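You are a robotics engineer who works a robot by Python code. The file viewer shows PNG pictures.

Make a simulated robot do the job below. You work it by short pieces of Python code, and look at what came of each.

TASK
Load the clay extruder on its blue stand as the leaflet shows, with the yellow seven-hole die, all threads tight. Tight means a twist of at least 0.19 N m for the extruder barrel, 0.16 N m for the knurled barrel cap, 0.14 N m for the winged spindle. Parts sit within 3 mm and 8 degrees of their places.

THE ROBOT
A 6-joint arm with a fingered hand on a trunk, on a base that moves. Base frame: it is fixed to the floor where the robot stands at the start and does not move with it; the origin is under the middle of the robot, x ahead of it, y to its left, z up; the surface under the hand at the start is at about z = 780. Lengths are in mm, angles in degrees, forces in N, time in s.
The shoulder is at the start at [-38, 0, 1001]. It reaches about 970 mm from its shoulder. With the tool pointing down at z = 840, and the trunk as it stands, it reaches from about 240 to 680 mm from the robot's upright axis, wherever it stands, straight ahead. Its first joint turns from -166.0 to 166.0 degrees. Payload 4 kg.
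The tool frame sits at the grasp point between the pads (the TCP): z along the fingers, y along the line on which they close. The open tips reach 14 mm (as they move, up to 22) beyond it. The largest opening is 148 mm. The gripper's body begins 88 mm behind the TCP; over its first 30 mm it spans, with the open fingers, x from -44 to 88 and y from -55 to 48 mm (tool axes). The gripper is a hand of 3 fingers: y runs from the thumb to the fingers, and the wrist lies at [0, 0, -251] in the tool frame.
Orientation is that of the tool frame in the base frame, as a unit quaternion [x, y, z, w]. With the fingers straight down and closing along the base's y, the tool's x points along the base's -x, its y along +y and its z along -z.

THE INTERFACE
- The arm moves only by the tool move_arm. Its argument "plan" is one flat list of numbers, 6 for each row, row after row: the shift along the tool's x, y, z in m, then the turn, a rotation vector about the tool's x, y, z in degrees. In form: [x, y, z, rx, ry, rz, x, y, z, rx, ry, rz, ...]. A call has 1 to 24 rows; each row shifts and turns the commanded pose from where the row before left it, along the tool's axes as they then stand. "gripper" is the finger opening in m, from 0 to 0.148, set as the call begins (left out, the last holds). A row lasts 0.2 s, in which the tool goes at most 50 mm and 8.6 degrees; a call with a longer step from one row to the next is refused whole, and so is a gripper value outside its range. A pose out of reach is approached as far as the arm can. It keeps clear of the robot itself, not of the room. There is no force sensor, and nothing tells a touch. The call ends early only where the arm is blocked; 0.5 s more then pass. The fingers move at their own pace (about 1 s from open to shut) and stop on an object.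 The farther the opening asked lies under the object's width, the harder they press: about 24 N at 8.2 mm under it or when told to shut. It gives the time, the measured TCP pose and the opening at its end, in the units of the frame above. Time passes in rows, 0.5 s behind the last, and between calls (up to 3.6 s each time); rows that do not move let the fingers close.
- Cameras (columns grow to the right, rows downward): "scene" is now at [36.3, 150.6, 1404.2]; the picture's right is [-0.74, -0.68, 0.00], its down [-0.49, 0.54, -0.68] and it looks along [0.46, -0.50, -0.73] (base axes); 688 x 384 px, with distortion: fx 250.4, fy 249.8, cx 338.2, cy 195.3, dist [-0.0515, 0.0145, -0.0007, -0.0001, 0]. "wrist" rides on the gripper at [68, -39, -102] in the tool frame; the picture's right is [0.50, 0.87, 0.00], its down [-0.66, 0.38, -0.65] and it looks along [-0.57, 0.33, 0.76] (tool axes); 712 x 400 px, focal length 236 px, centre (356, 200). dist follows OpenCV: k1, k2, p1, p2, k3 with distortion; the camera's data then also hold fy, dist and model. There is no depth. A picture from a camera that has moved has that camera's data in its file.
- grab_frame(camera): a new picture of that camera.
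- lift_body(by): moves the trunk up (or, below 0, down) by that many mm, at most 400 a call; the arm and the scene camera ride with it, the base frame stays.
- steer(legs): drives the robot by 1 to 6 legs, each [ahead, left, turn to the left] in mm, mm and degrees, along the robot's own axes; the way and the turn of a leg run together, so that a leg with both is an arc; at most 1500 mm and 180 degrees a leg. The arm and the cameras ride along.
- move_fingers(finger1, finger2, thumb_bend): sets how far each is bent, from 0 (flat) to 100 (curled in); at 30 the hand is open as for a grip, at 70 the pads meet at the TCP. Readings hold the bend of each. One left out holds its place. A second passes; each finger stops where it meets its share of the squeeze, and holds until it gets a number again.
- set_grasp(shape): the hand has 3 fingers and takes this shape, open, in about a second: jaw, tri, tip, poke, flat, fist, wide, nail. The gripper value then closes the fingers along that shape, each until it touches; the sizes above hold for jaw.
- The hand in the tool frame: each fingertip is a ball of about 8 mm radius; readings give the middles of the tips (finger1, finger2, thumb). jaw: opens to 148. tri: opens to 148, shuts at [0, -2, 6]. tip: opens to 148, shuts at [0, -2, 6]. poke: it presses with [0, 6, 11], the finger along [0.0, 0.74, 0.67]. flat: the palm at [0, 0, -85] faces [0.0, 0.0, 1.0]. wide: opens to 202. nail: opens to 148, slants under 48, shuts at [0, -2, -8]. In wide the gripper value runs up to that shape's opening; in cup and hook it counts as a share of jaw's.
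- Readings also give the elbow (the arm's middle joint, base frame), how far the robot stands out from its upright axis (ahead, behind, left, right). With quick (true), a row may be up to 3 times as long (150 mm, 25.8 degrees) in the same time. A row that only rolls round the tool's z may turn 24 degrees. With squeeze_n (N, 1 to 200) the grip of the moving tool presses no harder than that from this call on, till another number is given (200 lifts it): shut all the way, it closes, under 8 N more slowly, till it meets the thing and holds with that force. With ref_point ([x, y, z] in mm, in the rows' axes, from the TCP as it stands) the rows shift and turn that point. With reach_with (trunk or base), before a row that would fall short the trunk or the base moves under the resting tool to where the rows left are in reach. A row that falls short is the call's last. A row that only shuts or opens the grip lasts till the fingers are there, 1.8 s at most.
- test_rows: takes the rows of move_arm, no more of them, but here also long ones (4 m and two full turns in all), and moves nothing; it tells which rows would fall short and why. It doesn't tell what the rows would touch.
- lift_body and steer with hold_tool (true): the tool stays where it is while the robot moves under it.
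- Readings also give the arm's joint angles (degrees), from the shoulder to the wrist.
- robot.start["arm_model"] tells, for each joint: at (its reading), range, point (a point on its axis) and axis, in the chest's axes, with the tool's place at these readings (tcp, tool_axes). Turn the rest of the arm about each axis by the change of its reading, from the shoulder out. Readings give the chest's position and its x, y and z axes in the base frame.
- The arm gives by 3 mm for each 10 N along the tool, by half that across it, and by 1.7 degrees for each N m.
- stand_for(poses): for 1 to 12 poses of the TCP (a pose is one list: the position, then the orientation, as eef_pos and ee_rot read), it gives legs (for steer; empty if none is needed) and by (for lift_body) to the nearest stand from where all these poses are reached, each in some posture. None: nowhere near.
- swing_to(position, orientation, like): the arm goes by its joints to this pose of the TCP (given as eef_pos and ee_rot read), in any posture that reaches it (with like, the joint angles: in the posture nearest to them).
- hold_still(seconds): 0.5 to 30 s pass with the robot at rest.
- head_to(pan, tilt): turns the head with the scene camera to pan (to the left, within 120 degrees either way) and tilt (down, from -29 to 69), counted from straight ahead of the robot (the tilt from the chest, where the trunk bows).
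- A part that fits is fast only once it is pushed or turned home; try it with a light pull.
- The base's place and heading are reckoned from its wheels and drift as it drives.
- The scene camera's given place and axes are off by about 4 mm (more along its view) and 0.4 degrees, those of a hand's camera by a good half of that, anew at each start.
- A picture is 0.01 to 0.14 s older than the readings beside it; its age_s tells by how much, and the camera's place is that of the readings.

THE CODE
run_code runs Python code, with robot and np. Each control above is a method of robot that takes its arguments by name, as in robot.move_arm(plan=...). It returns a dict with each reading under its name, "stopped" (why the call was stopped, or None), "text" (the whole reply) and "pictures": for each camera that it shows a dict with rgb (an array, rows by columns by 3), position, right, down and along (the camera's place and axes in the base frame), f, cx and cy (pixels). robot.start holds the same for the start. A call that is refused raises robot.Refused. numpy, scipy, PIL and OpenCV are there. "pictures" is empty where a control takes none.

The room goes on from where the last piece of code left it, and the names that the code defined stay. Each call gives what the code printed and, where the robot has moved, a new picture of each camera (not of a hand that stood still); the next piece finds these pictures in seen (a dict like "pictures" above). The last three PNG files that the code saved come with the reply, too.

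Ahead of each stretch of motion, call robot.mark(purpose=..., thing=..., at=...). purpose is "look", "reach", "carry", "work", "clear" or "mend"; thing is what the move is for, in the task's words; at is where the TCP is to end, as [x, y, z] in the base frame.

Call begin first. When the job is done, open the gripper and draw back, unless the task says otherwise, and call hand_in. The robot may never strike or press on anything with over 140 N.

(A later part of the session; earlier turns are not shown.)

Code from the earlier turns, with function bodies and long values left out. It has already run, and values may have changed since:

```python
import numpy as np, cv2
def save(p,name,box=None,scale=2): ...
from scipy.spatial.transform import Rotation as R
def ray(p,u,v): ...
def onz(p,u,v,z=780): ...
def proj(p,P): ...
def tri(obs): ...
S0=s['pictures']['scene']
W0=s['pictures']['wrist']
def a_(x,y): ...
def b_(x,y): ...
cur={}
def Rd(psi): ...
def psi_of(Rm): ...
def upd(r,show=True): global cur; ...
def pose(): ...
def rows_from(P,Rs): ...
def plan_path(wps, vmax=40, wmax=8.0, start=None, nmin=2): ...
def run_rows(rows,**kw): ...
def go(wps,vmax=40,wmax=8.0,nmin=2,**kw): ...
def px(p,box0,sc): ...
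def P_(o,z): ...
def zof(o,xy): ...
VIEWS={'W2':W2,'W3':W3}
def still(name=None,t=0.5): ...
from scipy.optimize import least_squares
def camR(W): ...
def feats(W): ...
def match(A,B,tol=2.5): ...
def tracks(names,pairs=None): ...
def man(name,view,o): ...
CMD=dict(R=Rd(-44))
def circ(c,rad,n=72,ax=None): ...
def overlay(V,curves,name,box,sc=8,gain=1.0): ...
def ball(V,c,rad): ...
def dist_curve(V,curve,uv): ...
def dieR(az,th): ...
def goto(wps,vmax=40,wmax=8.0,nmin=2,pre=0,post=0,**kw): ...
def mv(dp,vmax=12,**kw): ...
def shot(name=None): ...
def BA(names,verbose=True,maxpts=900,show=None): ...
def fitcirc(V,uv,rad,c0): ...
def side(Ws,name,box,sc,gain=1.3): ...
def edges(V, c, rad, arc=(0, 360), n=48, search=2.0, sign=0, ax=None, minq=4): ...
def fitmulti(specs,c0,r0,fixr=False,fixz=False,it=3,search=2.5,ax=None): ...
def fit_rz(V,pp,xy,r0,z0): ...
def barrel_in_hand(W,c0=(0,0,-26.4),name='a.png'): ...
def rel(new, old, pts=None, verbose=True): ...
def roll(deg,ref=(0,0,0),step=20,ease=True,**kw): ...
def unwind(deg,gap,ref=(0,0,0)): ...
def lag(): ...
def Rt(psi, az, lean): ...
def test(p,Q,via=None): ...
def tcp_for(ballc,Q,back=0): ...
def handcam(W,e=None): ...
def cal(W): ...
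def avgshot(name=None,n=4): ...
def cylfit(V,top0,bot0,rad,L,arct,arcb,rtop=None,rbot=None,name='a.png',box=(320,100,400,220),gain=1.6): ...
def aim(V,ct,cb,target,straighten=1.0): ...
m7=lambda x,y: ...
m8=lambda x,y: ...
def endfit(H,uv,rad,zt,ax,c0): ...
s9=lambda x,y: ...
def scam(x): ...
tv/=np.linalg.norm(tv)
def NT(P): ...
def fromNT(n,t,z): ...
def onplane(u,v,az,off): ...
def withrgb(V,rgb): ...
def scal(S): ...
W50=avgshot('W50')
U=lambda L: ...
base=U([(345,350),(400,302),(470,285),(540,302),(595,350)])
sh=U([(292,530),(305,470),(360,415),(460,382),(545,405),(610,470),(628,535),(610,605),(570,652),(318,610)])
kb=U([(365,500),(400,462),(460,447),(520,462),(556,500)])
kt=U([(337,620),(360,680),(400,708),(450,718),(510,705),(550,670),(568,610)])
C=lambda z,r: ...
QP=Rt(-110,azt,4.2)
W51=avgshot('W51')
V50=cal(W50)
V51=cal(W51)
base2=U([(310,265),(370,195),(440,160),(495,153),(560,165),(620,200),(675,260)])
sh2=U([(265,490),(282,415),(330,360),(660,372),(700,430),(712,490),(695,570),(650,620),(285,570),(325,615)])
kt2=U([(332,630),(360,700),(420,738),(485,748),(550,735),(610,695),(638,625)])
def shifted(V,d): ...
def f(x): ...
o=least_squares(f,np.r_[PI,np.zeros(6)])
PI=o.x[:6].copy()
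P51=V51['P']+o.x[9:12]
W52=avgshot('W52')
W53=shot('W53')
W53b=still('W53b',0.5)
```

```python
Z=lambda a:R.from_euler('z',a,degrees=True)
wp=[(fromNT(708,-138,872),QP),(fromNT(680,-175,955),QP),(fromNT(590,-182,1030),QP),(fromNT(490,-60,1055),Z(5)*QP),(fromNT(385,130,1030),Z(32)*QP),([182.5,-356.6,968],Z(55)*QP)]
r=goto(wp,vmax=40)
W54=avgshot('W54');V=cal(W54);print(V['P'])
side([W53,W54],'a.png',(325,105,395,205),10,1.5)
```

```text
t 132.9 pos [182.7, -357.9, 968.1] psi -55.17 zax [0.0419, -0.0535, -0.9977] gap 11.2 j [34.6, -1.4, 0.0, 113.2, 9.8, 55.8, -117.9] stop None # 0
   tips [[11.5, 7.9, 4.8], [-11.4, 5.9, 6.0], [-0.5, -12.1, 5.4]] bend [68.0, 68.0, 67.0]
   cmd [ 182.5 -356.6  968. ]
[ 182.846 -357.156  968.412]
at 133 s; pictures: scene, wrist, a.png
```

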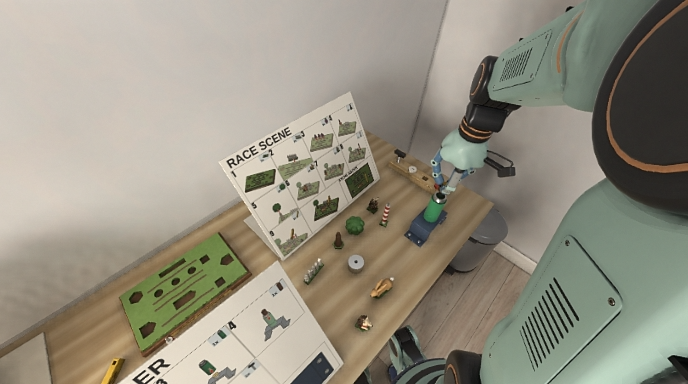

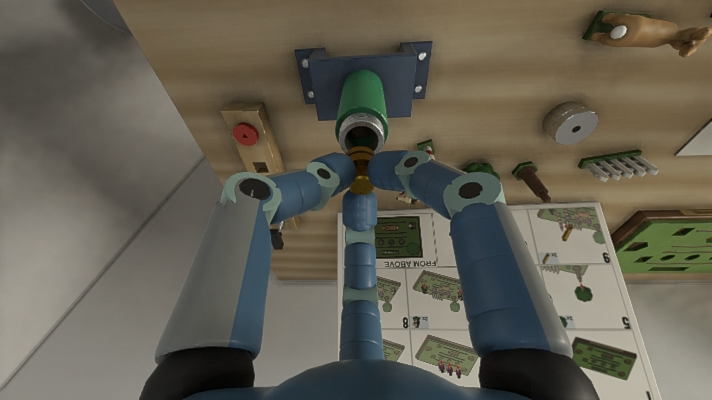

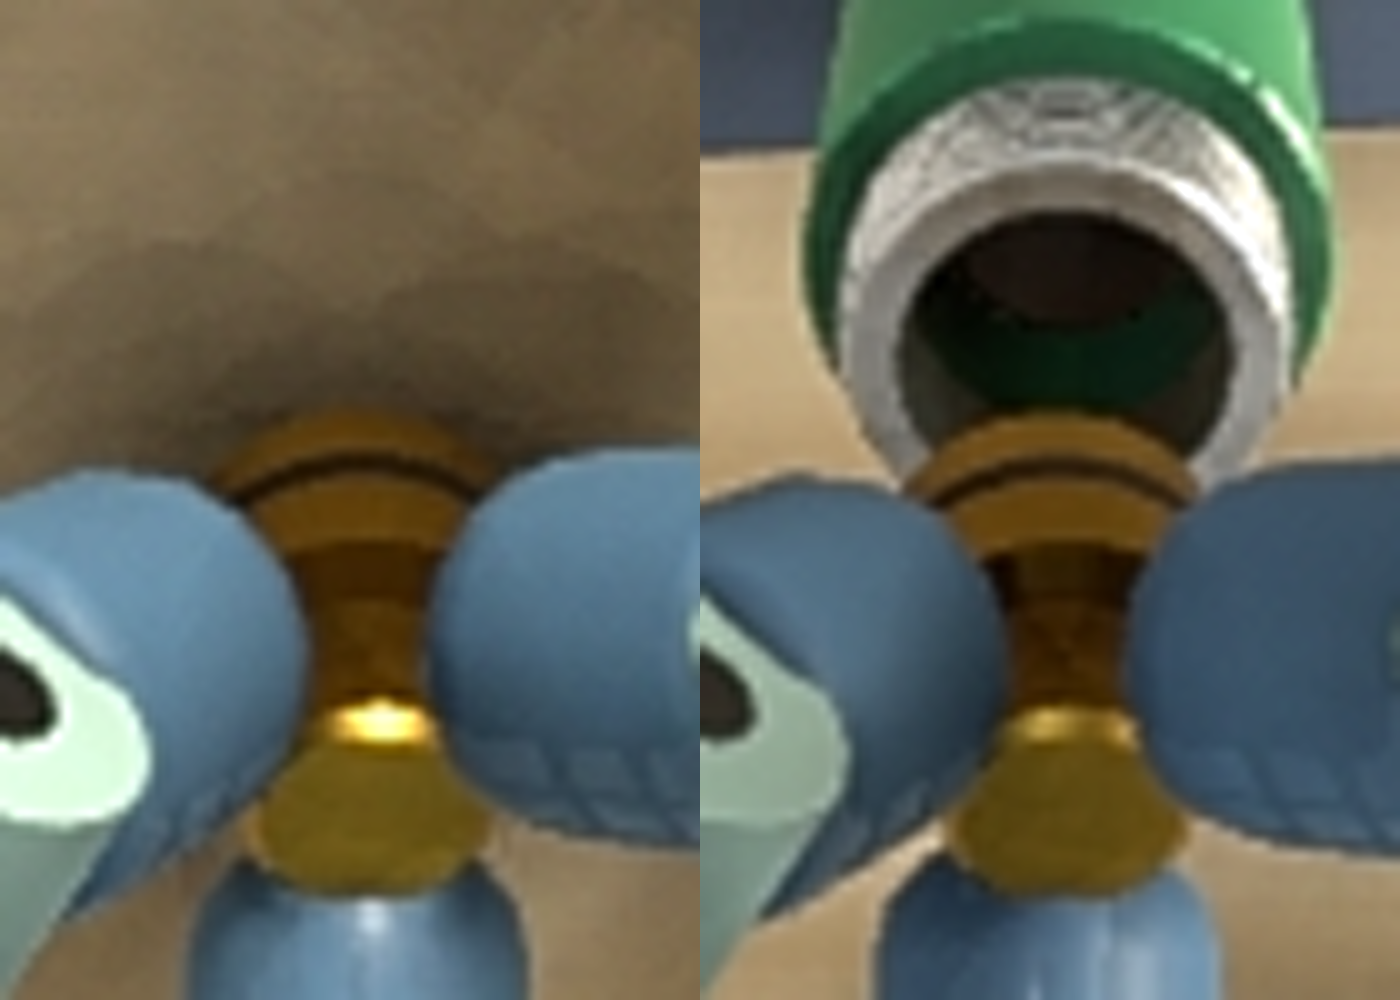

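```python
Vb=shifted(V51,o.x[9:12]);m_=px(Vb,(320,130),12)
print('base',fit_rz(Vb,[m_(*p) for p in[(310,265),(370,195),(440,160),(495,153),(560,165),(620,200),(675,260)]],PI,10,780))
print('oring',fit_rz(Vb,[m_(*p) for p in[(285,345),(320,290),(390,236),(490,215),(590,237),(660,285),(703,350)]],PI,11,786))
bi=fitmulti([(V,(145,395),1)],[182.5,-356.6,921.3],11.27,fixr=True)
bi2=fitmulti([(V,(145,395),1)],[182.5,-356.6,921.3],11.27,fixr=True,fixz=True)
m10=lambda x,y:(V,325+(x-700+.5)/10-.5,105+(y+.5)/10-.5)
print('clay top',fit_rz(V,[m10(*p) for p in[(965,270),(1000,310),(1065,328),(1130,308),(1160,275)]],bi2,10,896))
save(np.clip(W54['rgb']*2.2,0,255).astype(np.uint8),'a.png',(335,135,390,205),16)
```

```text
base (array([ 10.09, 779.27]), array([-0.1,  0.2, -0.1, -0.2, -0. ,  0.3, -0. ]))
oring (array([ 10.87, 786.15]), array([ 0.1,  0.3, -0. , -0.1,  0. ,  0. , -0.2]))
  fit [ 181.4  -356.96  921.25   11.27] n [34] rms 0.10
  fit [ 181.38 -356.96  921.3    11.27] n [34] rms 0.10
clay top (array([  8.01, 901.95]), array([-0.4, -0.3,  0. ,  0.2,  0.4]))
at 133 s; pictures: a.png
```

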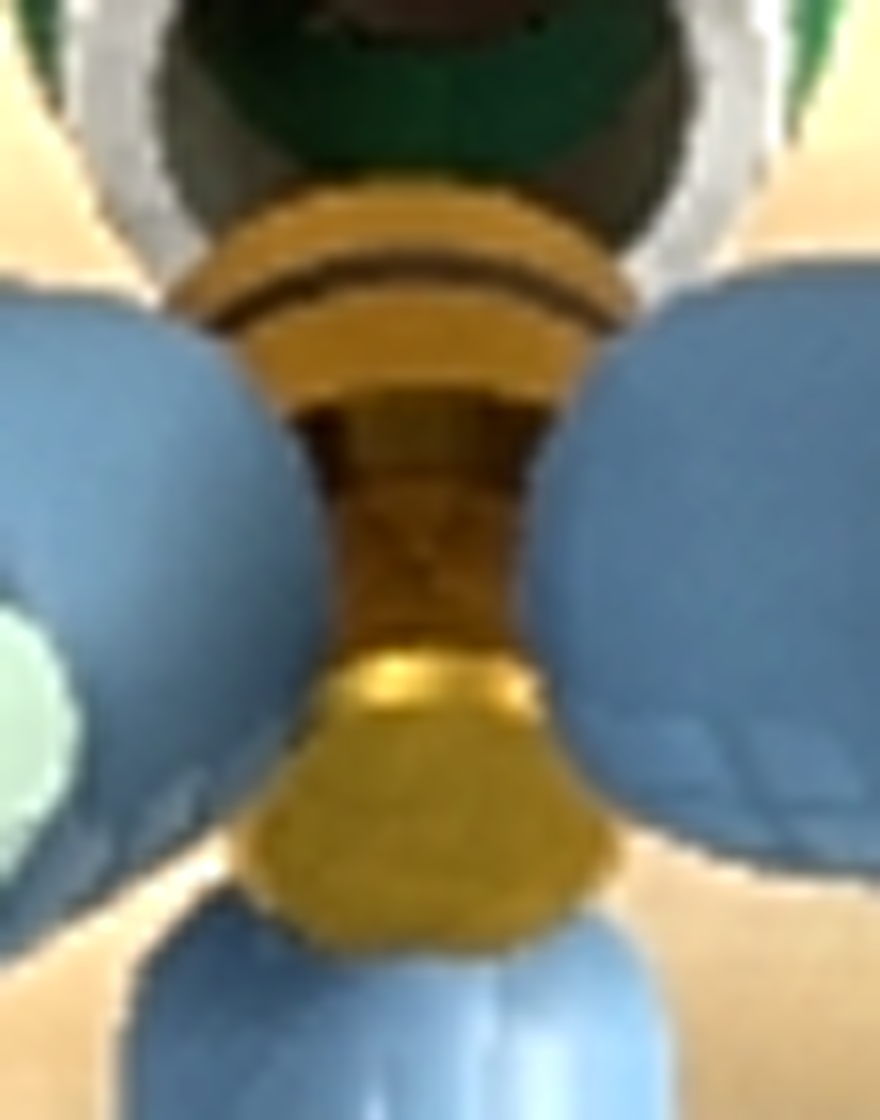

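```python
H=handcam(W54);h_=px(H,(335,135),16);U=lambda L:np.array([h_(*p)[1:] for p in L])
axw=V['Q'].inv()
ob=endfit(H,U([(215,332),(300,288),(410,267),(510,283),(610,332)]),10.87,22.0,axw,[1,0])
bs=endfit(H,U([(178,305),(240,232),(320,192),(410,178),(500,195),(580,245),(633,305)]),10.09,28.9,axw,[1,0])
kt_=endfit(H,U([(228,850),(262,910),(330,950),(500,948),(580,908),(625,850)]),7.0,3.95,axw,[0,0])
W_=lambda x:V['P']+V['Q'].apply(x)
print(W_(kt_),W_(ob),W_(bs),bi2[:3])
```

```text
end [0.26 0.16] [ 0.   0.1 -0.1  0.   0. ]
  end [ 0.54 -0.28] [ 0.4  0.  -0.1 -0.3 -0.2  0.2  0.3]
  end [0.14 0.25] [ 0.2 -0.3 -0.2  0.3  0.1 -0.2]
[ 183.136 -357.105  964.463] [ 183.736 -358.014  946.445] [ 183.502 -358.406  939.541] [ 181.381 -356.955  921.3  ]
at 133 s; pictures: none, as the robot has not moved
```

```python
BT=bi2[:3].copy();pbt=np.array([0.4,-0.1,27.9]);CMD['P']=V['P'].copy()
Qn=Rt(-55,-55,0.7);p=BT+[0,0,2.6]-Qn.apply(pbt)
robot.mark(purpose="carry",thing="brass piston",at=[float(p[0]),float(p[1]),935.5])
r=goto([(p,Qn)],vmax=5,wmax=1.2)
W55=avgshot('W55');V=cal(W55);print(V['P'])
bi=fitmulti([(V,(180,360),1)],BT,11.27,fixr=True,fixz=True)
pb=V['P']+V['Q'].apply(pbt);print(pb-bi[:3])
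save(np.clip(W55['rgb']*1.7,0,255).astype(np.uint8),'b.png',(330,120,390,200),14)
overlay(V,[circ(bi[:3],11.27),circ(V['P']+V['Q'].apply(bs),10.09,72),circ(V['P']+V['Q'].apply(ob),10.87)],'a.png',(330,120,390,200),14,1.7)
```

```text
t 134.2 pos [179.6, -356.6, 949.8] psi -55.18 zax [0.0115, -0.0083, -0.9999] gap 11.0 j [33.9, 1.4, 0.0, 112.5, 8.2, 56.4, -116.6] stop None # 0
   tips [[11.7, 6.6, 4.6], [-10.5, 6.2, 6.0], [-0.1, -11.6, 5.7]] bend [67.0, 68.0, 67.0]
   cmd [ 181.5  -356.95  951.8 ]
[ 180.345 -356.957  950.371]
  fit [ 180.46 -356.54  921.3    11.27] n [17] rms 0.18
[-0.091 -0.37   1.168]
at 134 s; pictures: scene, wrist, b.png, a.png
```

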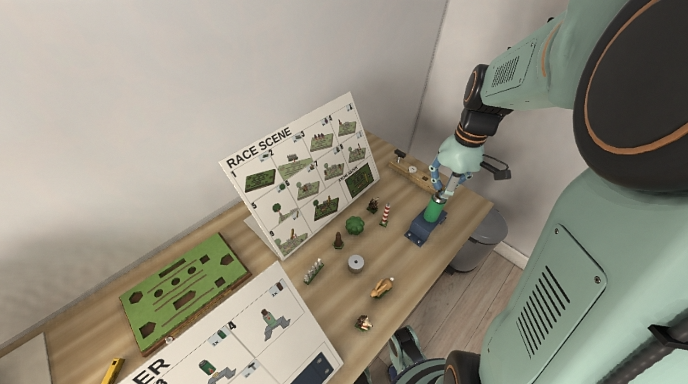

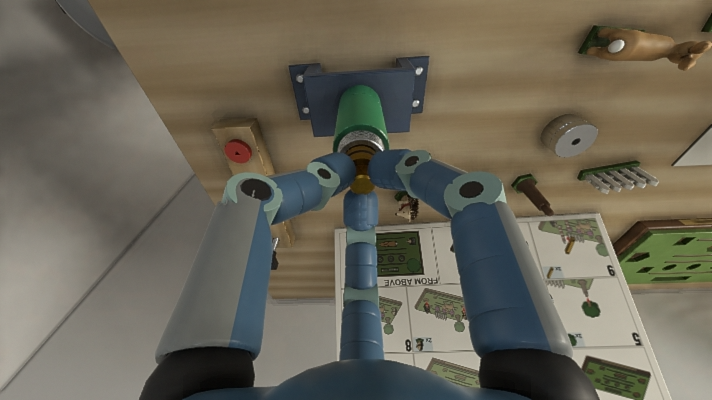

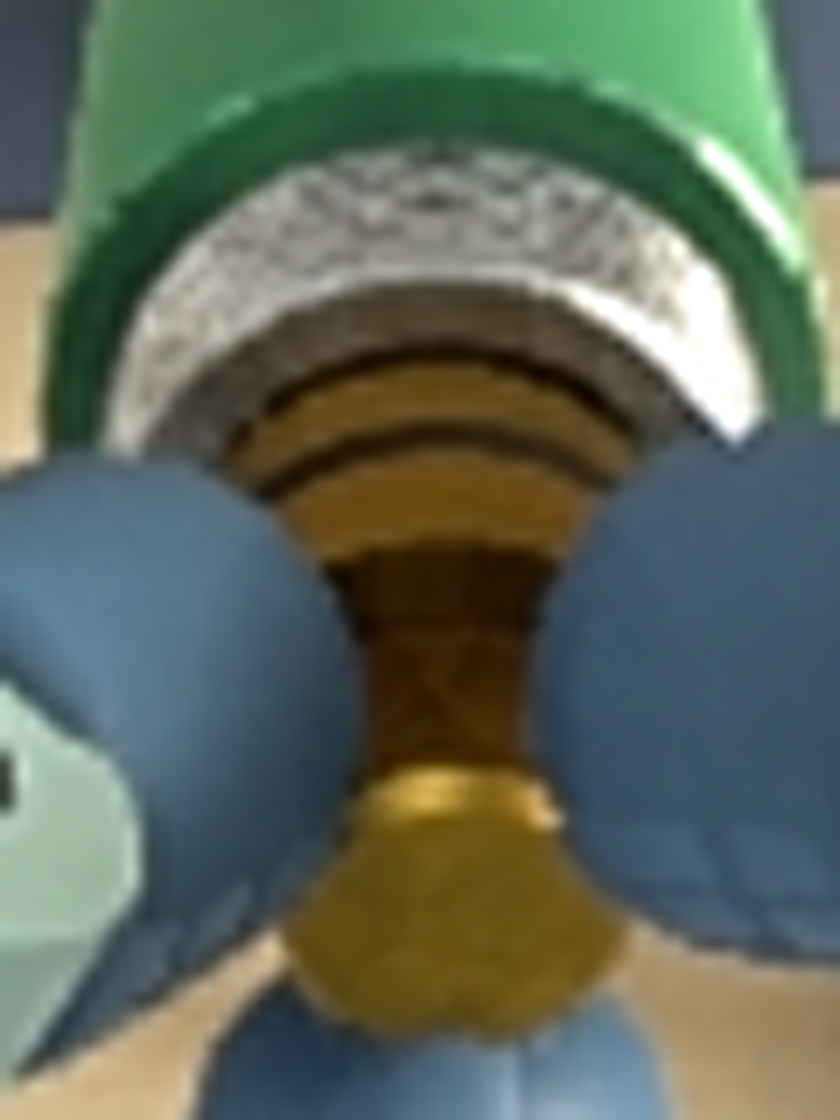

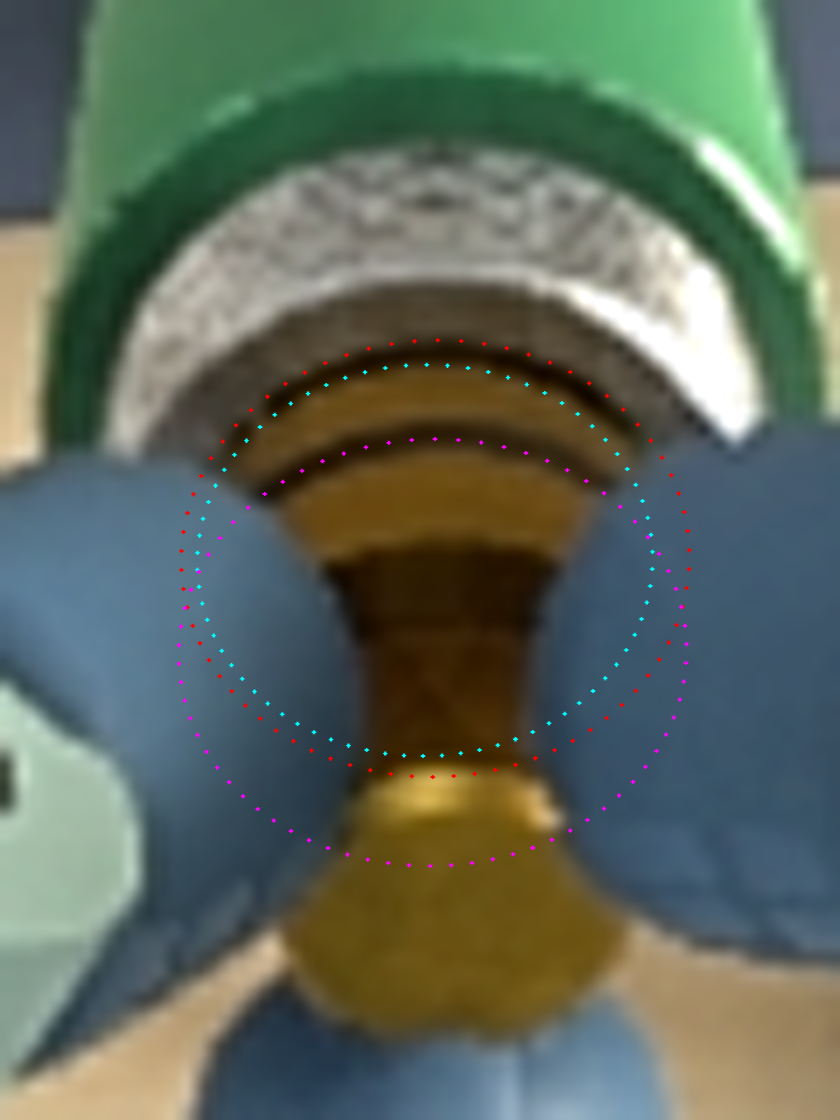

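```python
r=mv([0.0,0.25,-5.0],vmax=1.6)
W56=avgshot('W56');print(cal(W56)['P'])
side([W55,W56],'a.png',(330,120,390,200),12,1.7)
```

```text
t 135.3 pos [181.5, -357.5, 945.0] psi -55.18 zax [0.0115, -0.0083, -0.9999] gap 10.5 j [33.8, 1.9, 0.0, 113.0, 8.3, 55.4, -116.6] stop None # 0
   tips [[12.2, 7.2, 5.0], [-10.5, 6.2, 6.0], [0.3, -12.1, 5.4]] bend [67.0, 68.0, 67.0]
   cmd [ 181.5 -356.7  946.8]
[ 181.437 -357.535  945.372]
at 135 s; pictures: scene, wrist, a.png
```

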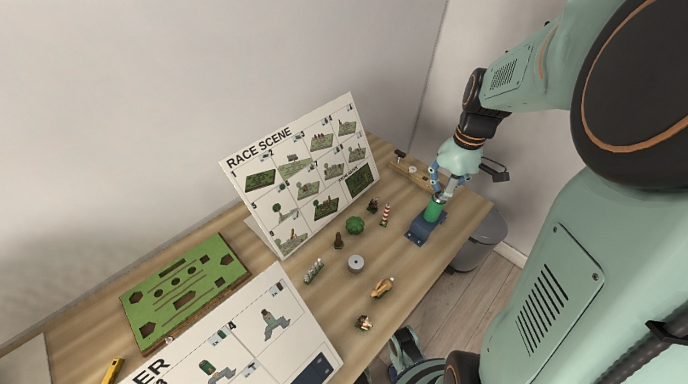

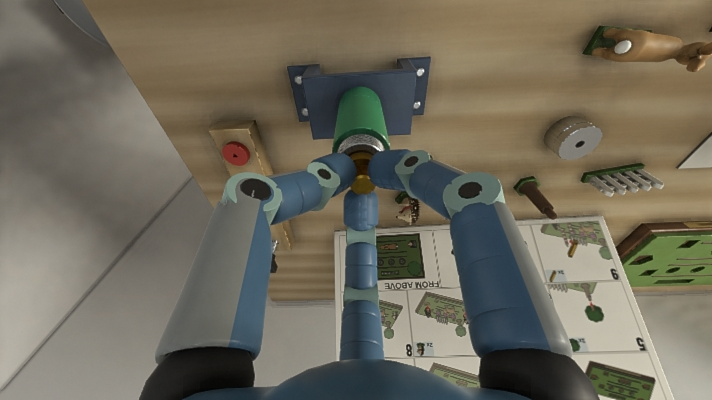

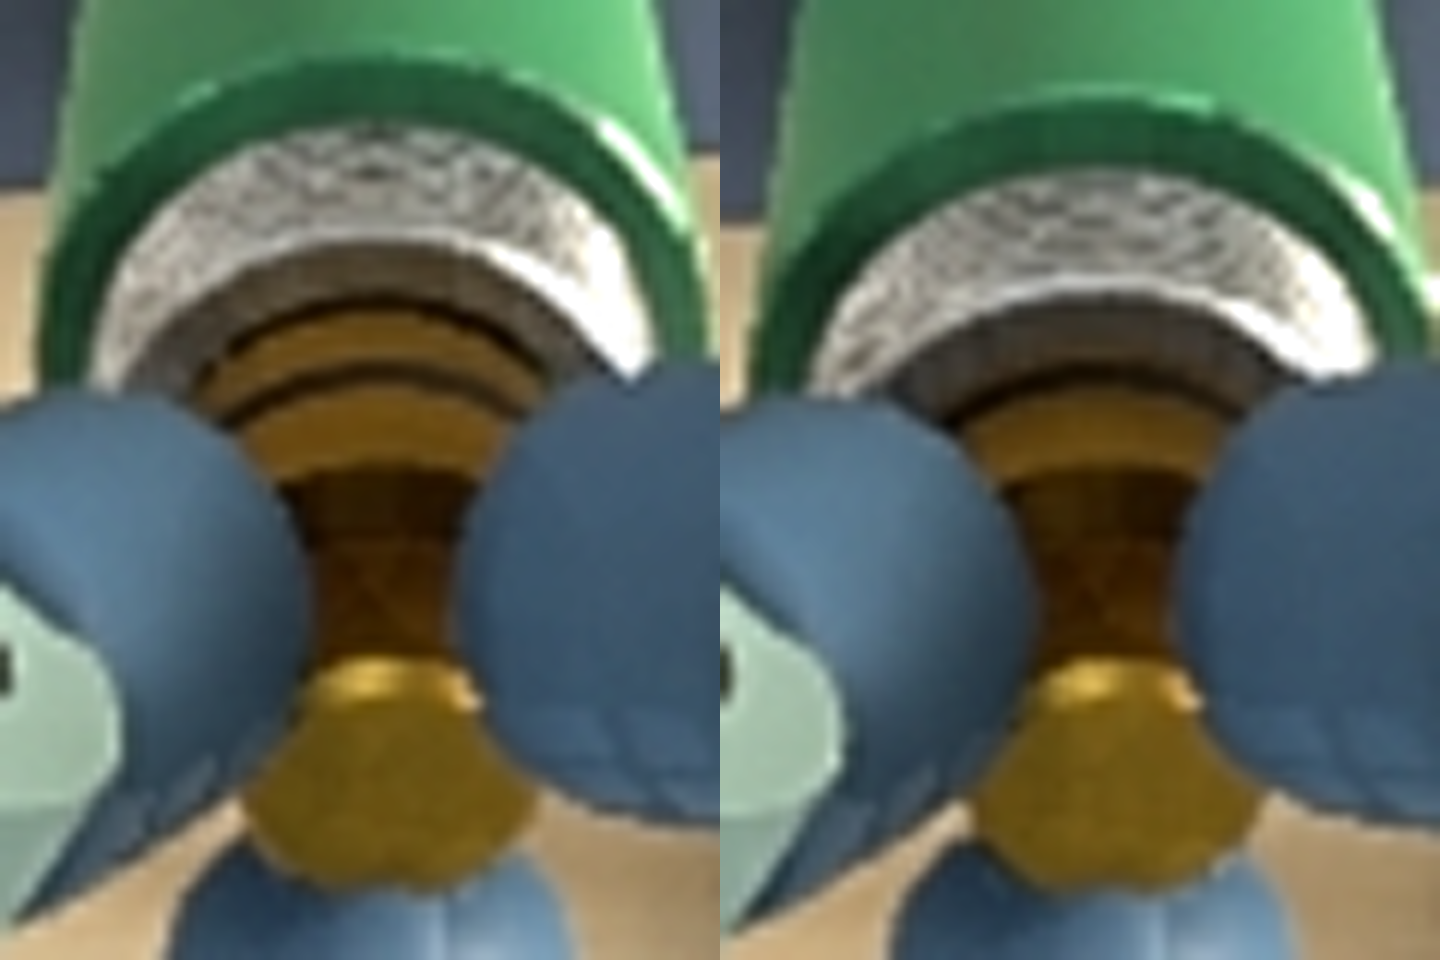

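```python
r=mv([0,0,-10.3],vmax=2.6)
W57=avgshot('W57');print(cal(W57)['P'])
side([W56,W57],'a.png',(330,120,390,200),12,1.7)
```

```text
t 136.5 pos [180.5, -356.6, 936.1] psi -55.28 zax [0.0124, -0.0065, -0.9999] gap 10.5 j [33.6, 2.4, 0.0, 113.8, 8.4, 54.0, -116.7] stop None # 0
   tips [[12.5, 6.4, 5.4], [-11.0, 4.9, 5.8], [0.3, -12.1, 5.4]] bend [67.0, 68.0, 67.0]
   cmd [ 181.5 -356.7  936.5]
[ 180.608 -356.845  937.076]
at 137 s; pictures: scene, wrist, a.png
```

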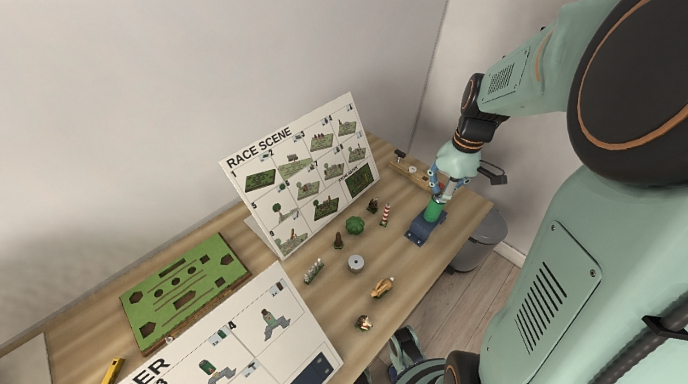

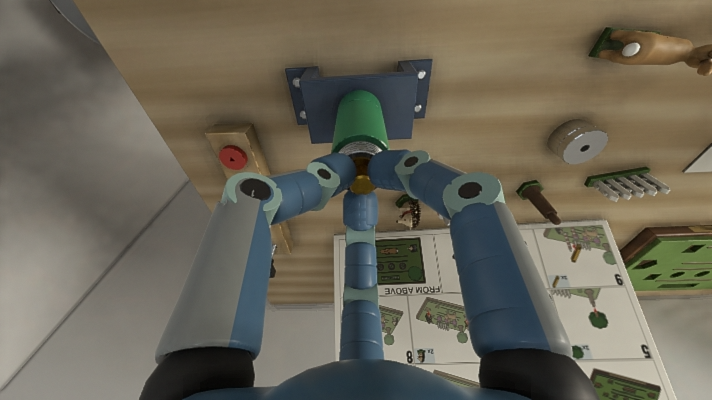

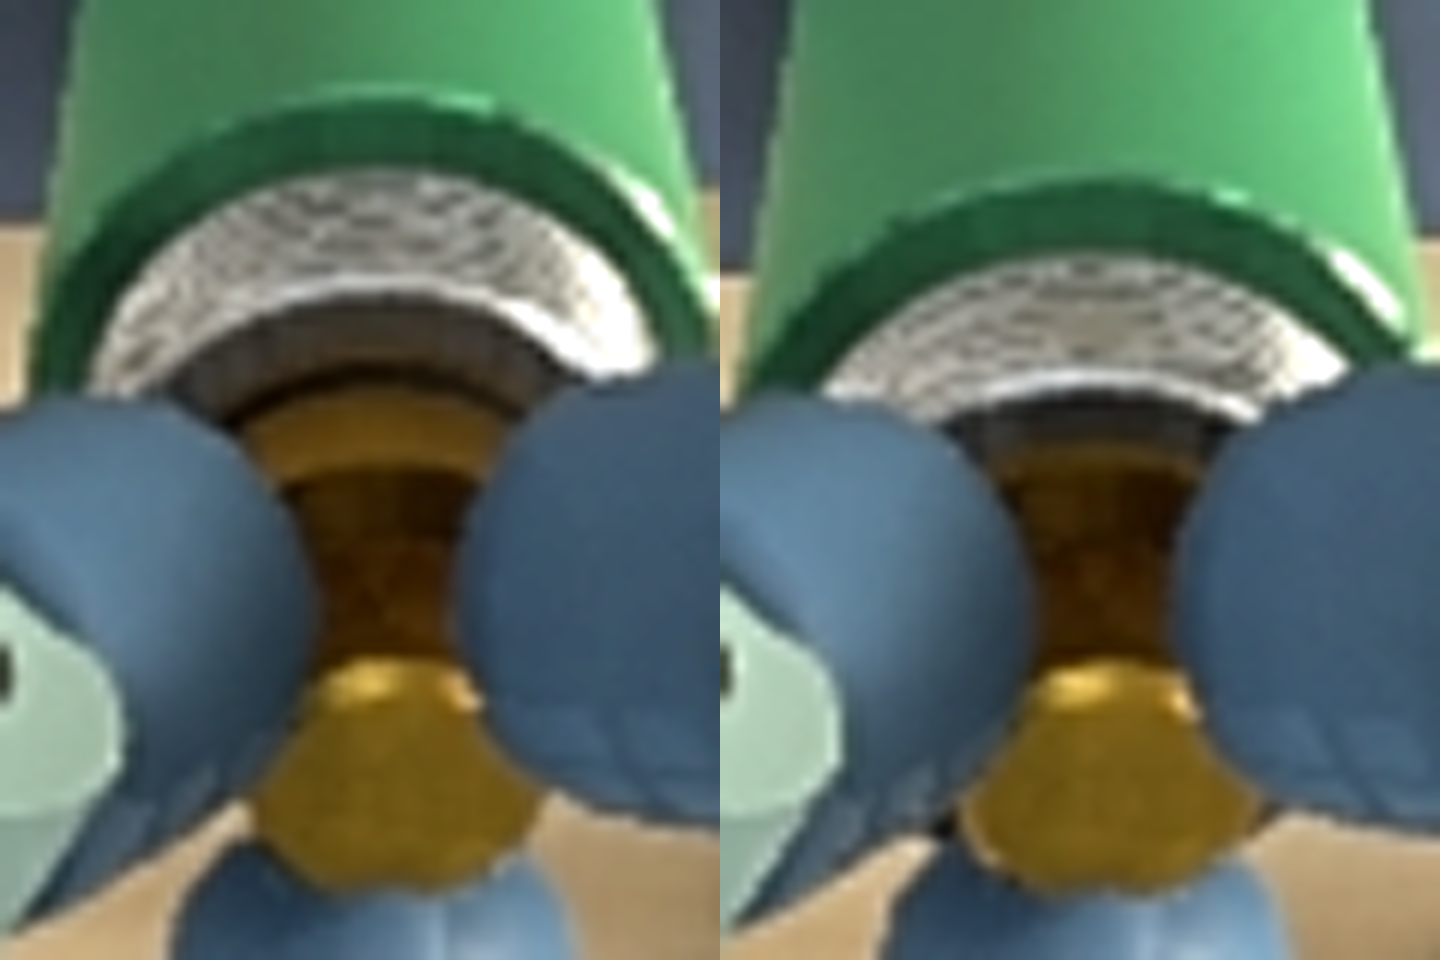

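```python
robot.mark(purpose="clear",thing="brass piston",at=[181,-356.8,936.5])
r=run_rows([[0]*6],gripper=0.030)
W58=avgshot('W58');V=cal(W58);print(V['P'])
save(np.clip(W58['rgb']*1.6,0,255).astype(np.uint8),'a.png',(325,125,395,205),13)
```

```text
t 137.8 pos [181.2, -355.7, 934.9] psi -55.28 zax [0.0115, -0.0083, -0.9999] gap 32.4 j [33.6, 2.5, 0.0, 114.0, 8.4, 53.8, -116.7] stop None # 0
   tips [[20.4, 12.1, 6.6], [-20.8, 12.3, 6.5], [0.5, -23.1, 5.8]] bend [62.0, 61.0, 61.0]
[ 180.565 -355.902  934.698]
at 138 s; pictures: scene, wrist, a.png
```

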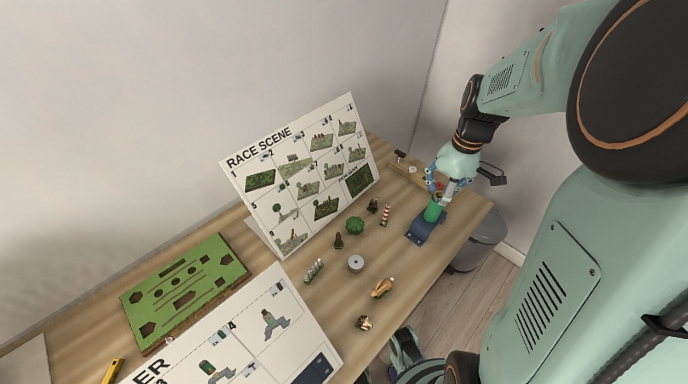

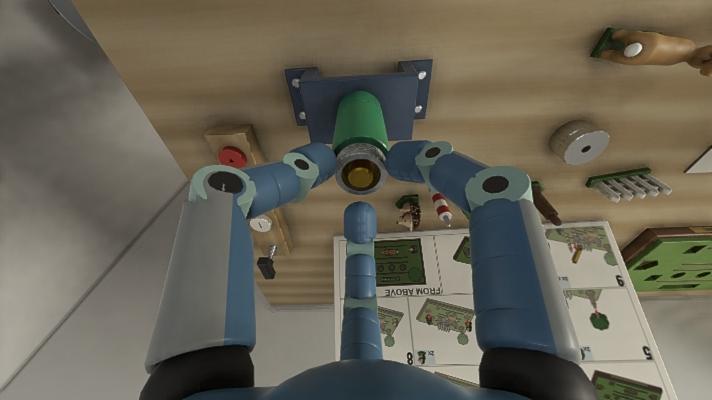

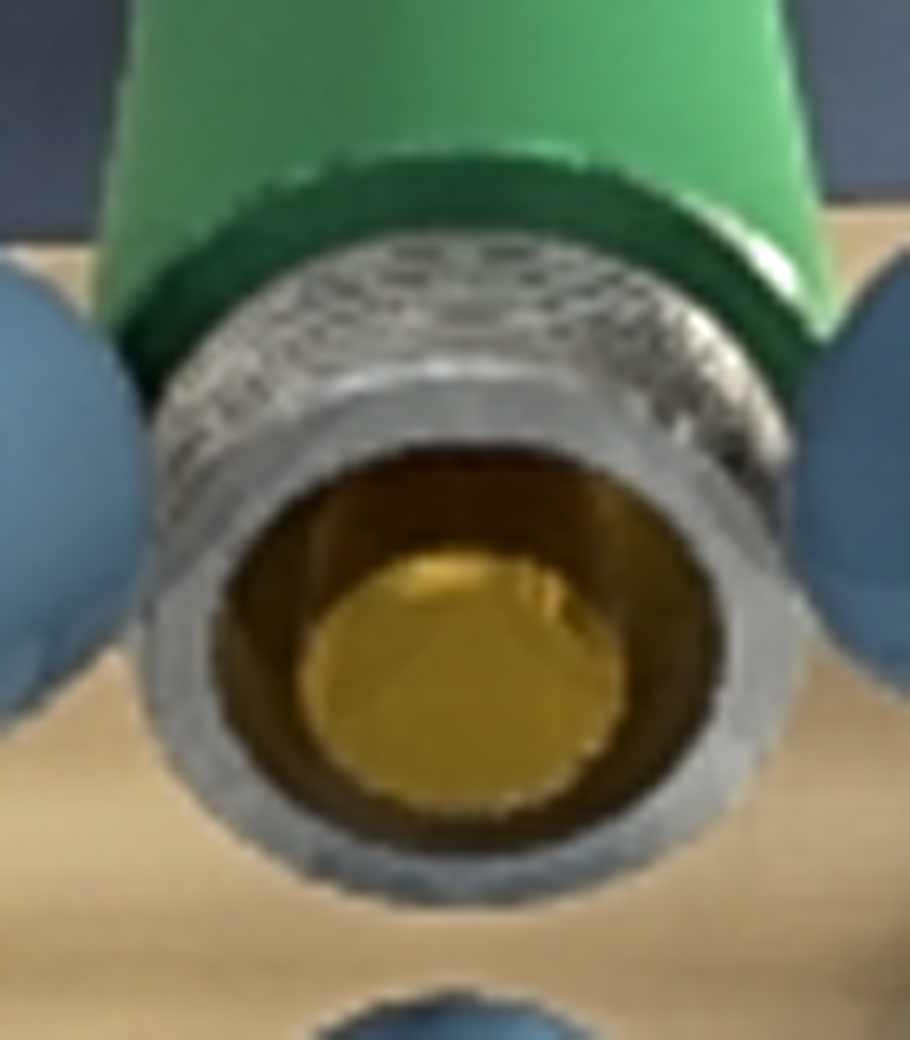

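```python
bi=fitmulti([(V,(0,360),1)],BT,11.27,fixr=True)
m_=px(V,(325,125),13)
print('knob',fit_rz(V,[m_(*p) for p in[(300,680),(325,760),(390,805),(465,818),(540,800),(605,750),(628,675)]],bi,7,923))
kk=fitmulti([(V,(-10,190),-1)],[bi[0],bi[1],923.3],7.0,fixr=True)
# clay length and top, from the earlier pictures
V54=cal(W54);m10=lambda x,y:(V54,325+(x-700+.5)/10-.5,105+(y+.5)/10-.5)
save(np.clip(W54['rgb']*5.0,0,255).astype(np.uint8),'b.png',(340,120,385,155),22)
for z in(897,899):
    print(z,proj(V54,np.array([181.38,-356.96,z])+10*np.array([np.cos(np.radians(-25)),np.sin(np.radians(-25)),0])))
```

```text
fit [ 180.78 -355.8   921.37   11.27] n [48] rms 0.11
knob (array([  7.16, 923.49]), array([-0.3, -0.4, -0.2, -0. ,  0.3,  0.3,  0.3]))
  fit [ 180.23 -355.8   924.09    7.  ] n [27] rms 0.17
897 [[361.294 136.446]]
899 [[361.258 137.764]]
at 138 s; pictures: b.png
```

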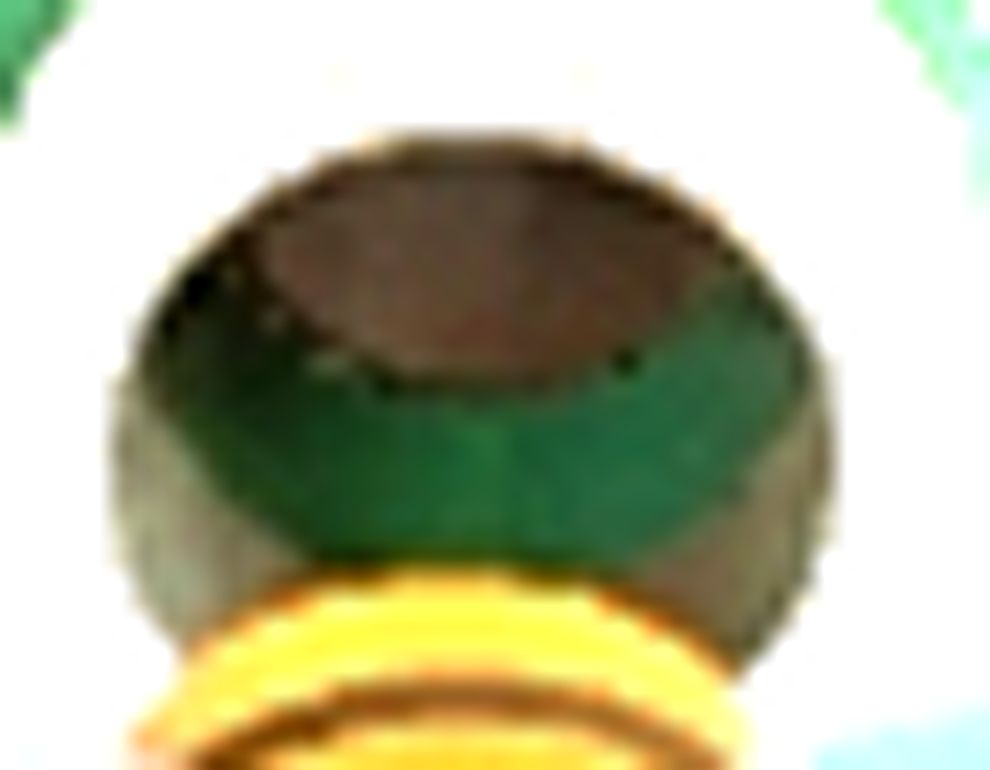

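```python
W=avgshot('C0');S=robot.grab_frame(camera='scene')['pictures']['scene'];VIEWS['SC0']=S
save(W,'a.png',scale=2);save(S,'b.png',scale=2)
print(cur['text'])
print(proj(scal(S),[[326.3,-159.5,808],[326.3,-571.5,847],[181,-356.4,921]]))
```

```text
time: 137.8
eef_pos: [181.2, -355.7, 934.9]
ee_rot: [0.464, 0.886, -0.001, 0.007]
finger_gap: 32.4
shape: jaw
bend: [62.0, 61.0, 61.0]
fingertips: [[20.4, 12.1, 6.6], [-20.8, 12.3, 6.5], [0.5, -23.1, 5.8]]
joint angles: [33.6, 2.5, 0.0, 114.0, 8.4, 53.8, -116.7]
elbow: [127.5, -55.2, 1359.3]
joints allow a turn about the tool's z of: [290.0, -50.0]
trunk travel left (down, up): [-150.0, 167.0]
robot x, y, heading: [92.6, 22.5, -43.8]
stands out: [390.0, 316.0, 355.0, 277.0]
chest position: [42.7, 67.5, 1007.0]
chest axes: [[0.7066, -0.6799, -0.196], [0.6934, 0.7206, 0.0], [0.1413, -0.1359, 0.9806]]
head pan, tilt: [-22.0, 50.0]
[[355.835 261.151]
 [400.244 152.293]
 [440.14  196.159]]
at 138 s; pictures: a.png, b.png
```

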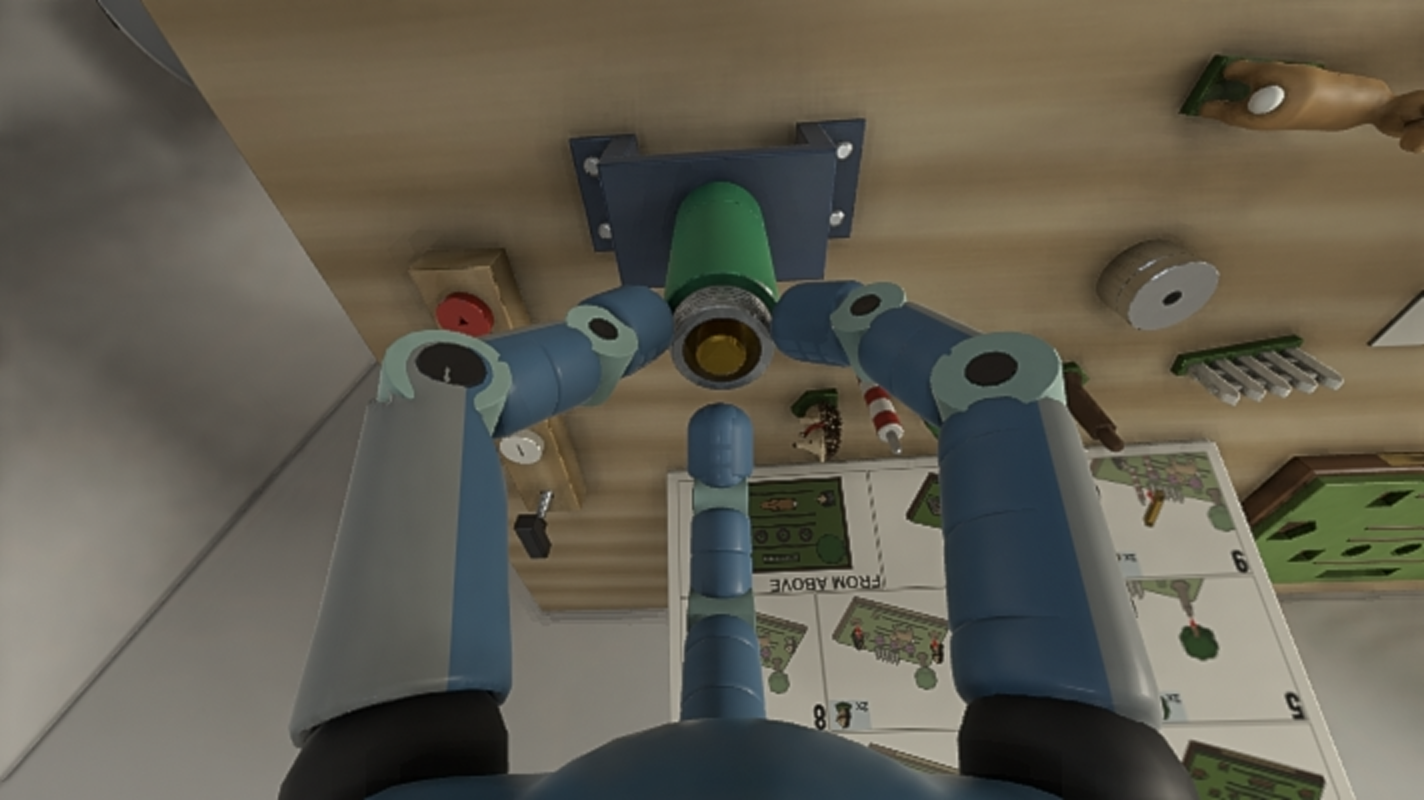

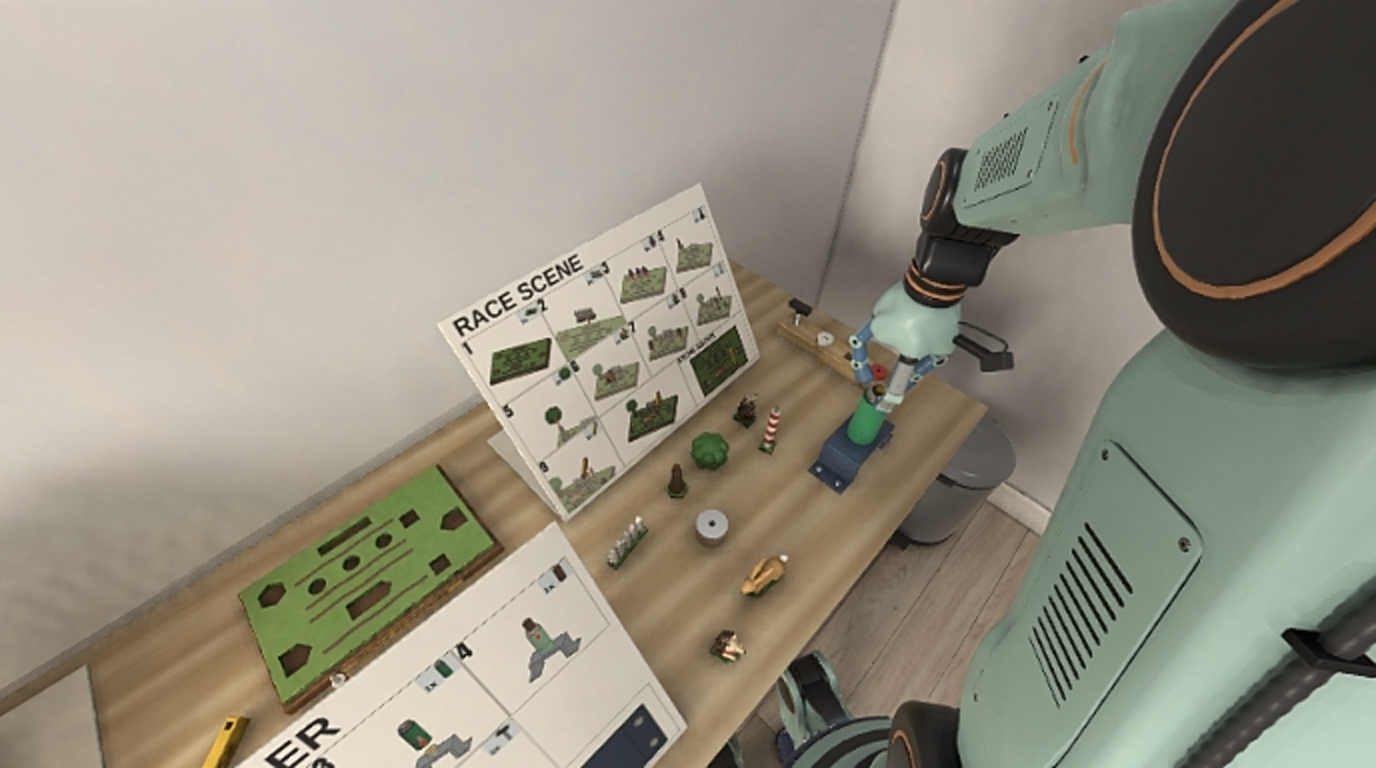

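```python
V=cal(W)
save(W,'a.png',box=(310,120,410,220),scale=9)
save(W,'b.png',box=(535,105,625,185),scale=10)
print(list(VIEWS.keys()))
```

```text
['W2', 'W3', 'W4', 'W5', 'W6', 'W7', 'W8', 'W9', 'W10', 'W11', 'W12', 'W13', 'W14', 'W15', 'W16', 'W17', 'W17b', 'W18', 'W19', 'W20', 'W21', 'W22', 'W23', 'W24', 'W25', 'W26', 'W27', 'W28', 'W29', 'W30', 'W31', 'W32', 'W33', 'W34', 'T0', 'T1', 'T2', 'T3', 'W35', 'W37', 'W38', 'W39', 'W40', 'W41', 'W42', 'W43', 'W44', 'W45', 'W46', 'W47', 'W48', 'W49', 'W50', 'W51', 'W52', 'W53', 'W53b', 'W54', 'W55', 'W56', 'W57', 'W58', 'C0', 'SC0']
at 138 s; pictures: a.png, b.png
```

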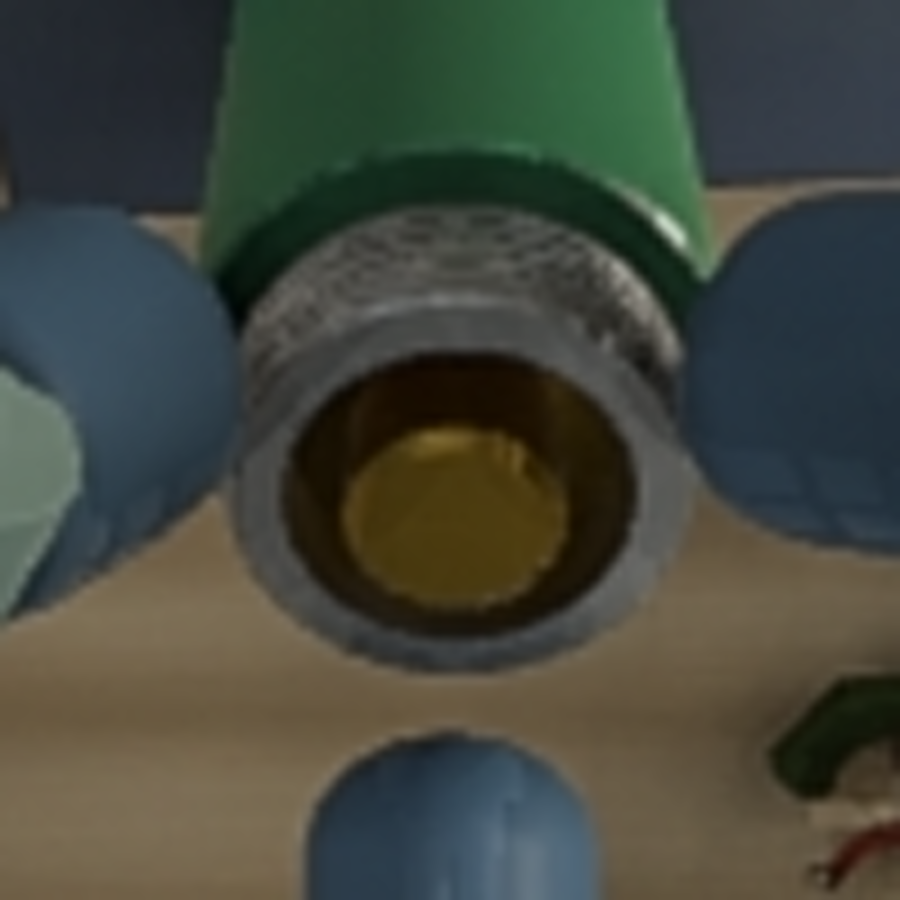

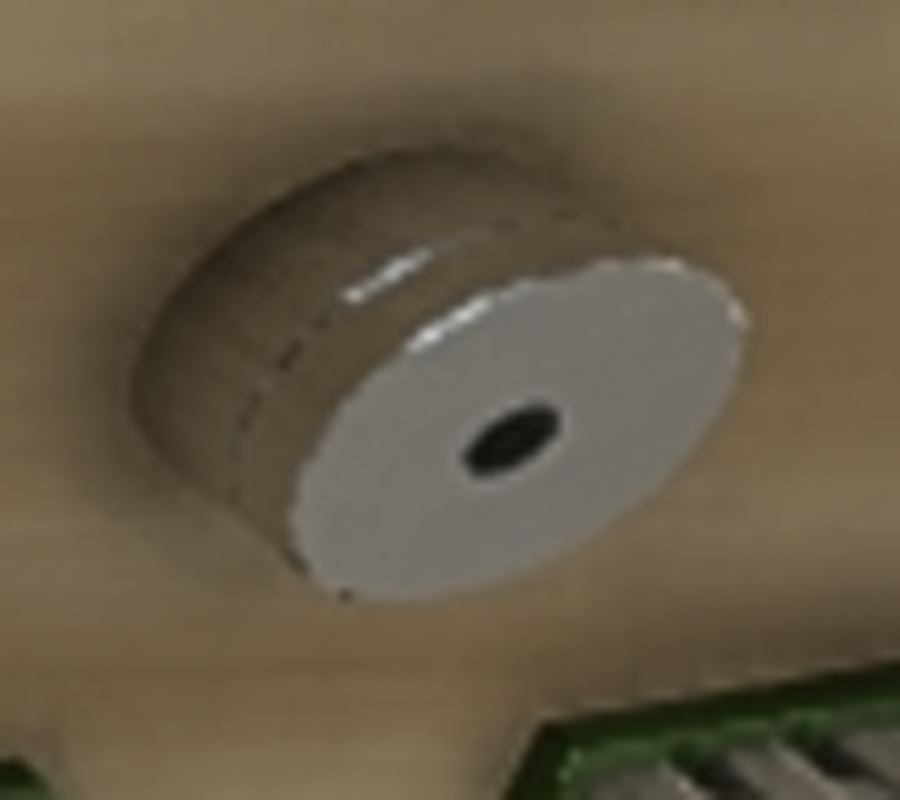

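```python
save(W0,'a.png',scale=2);save(S0,'b.png',scale=2)
```

```text
at 138 s; pictures: a.png, b.png
```

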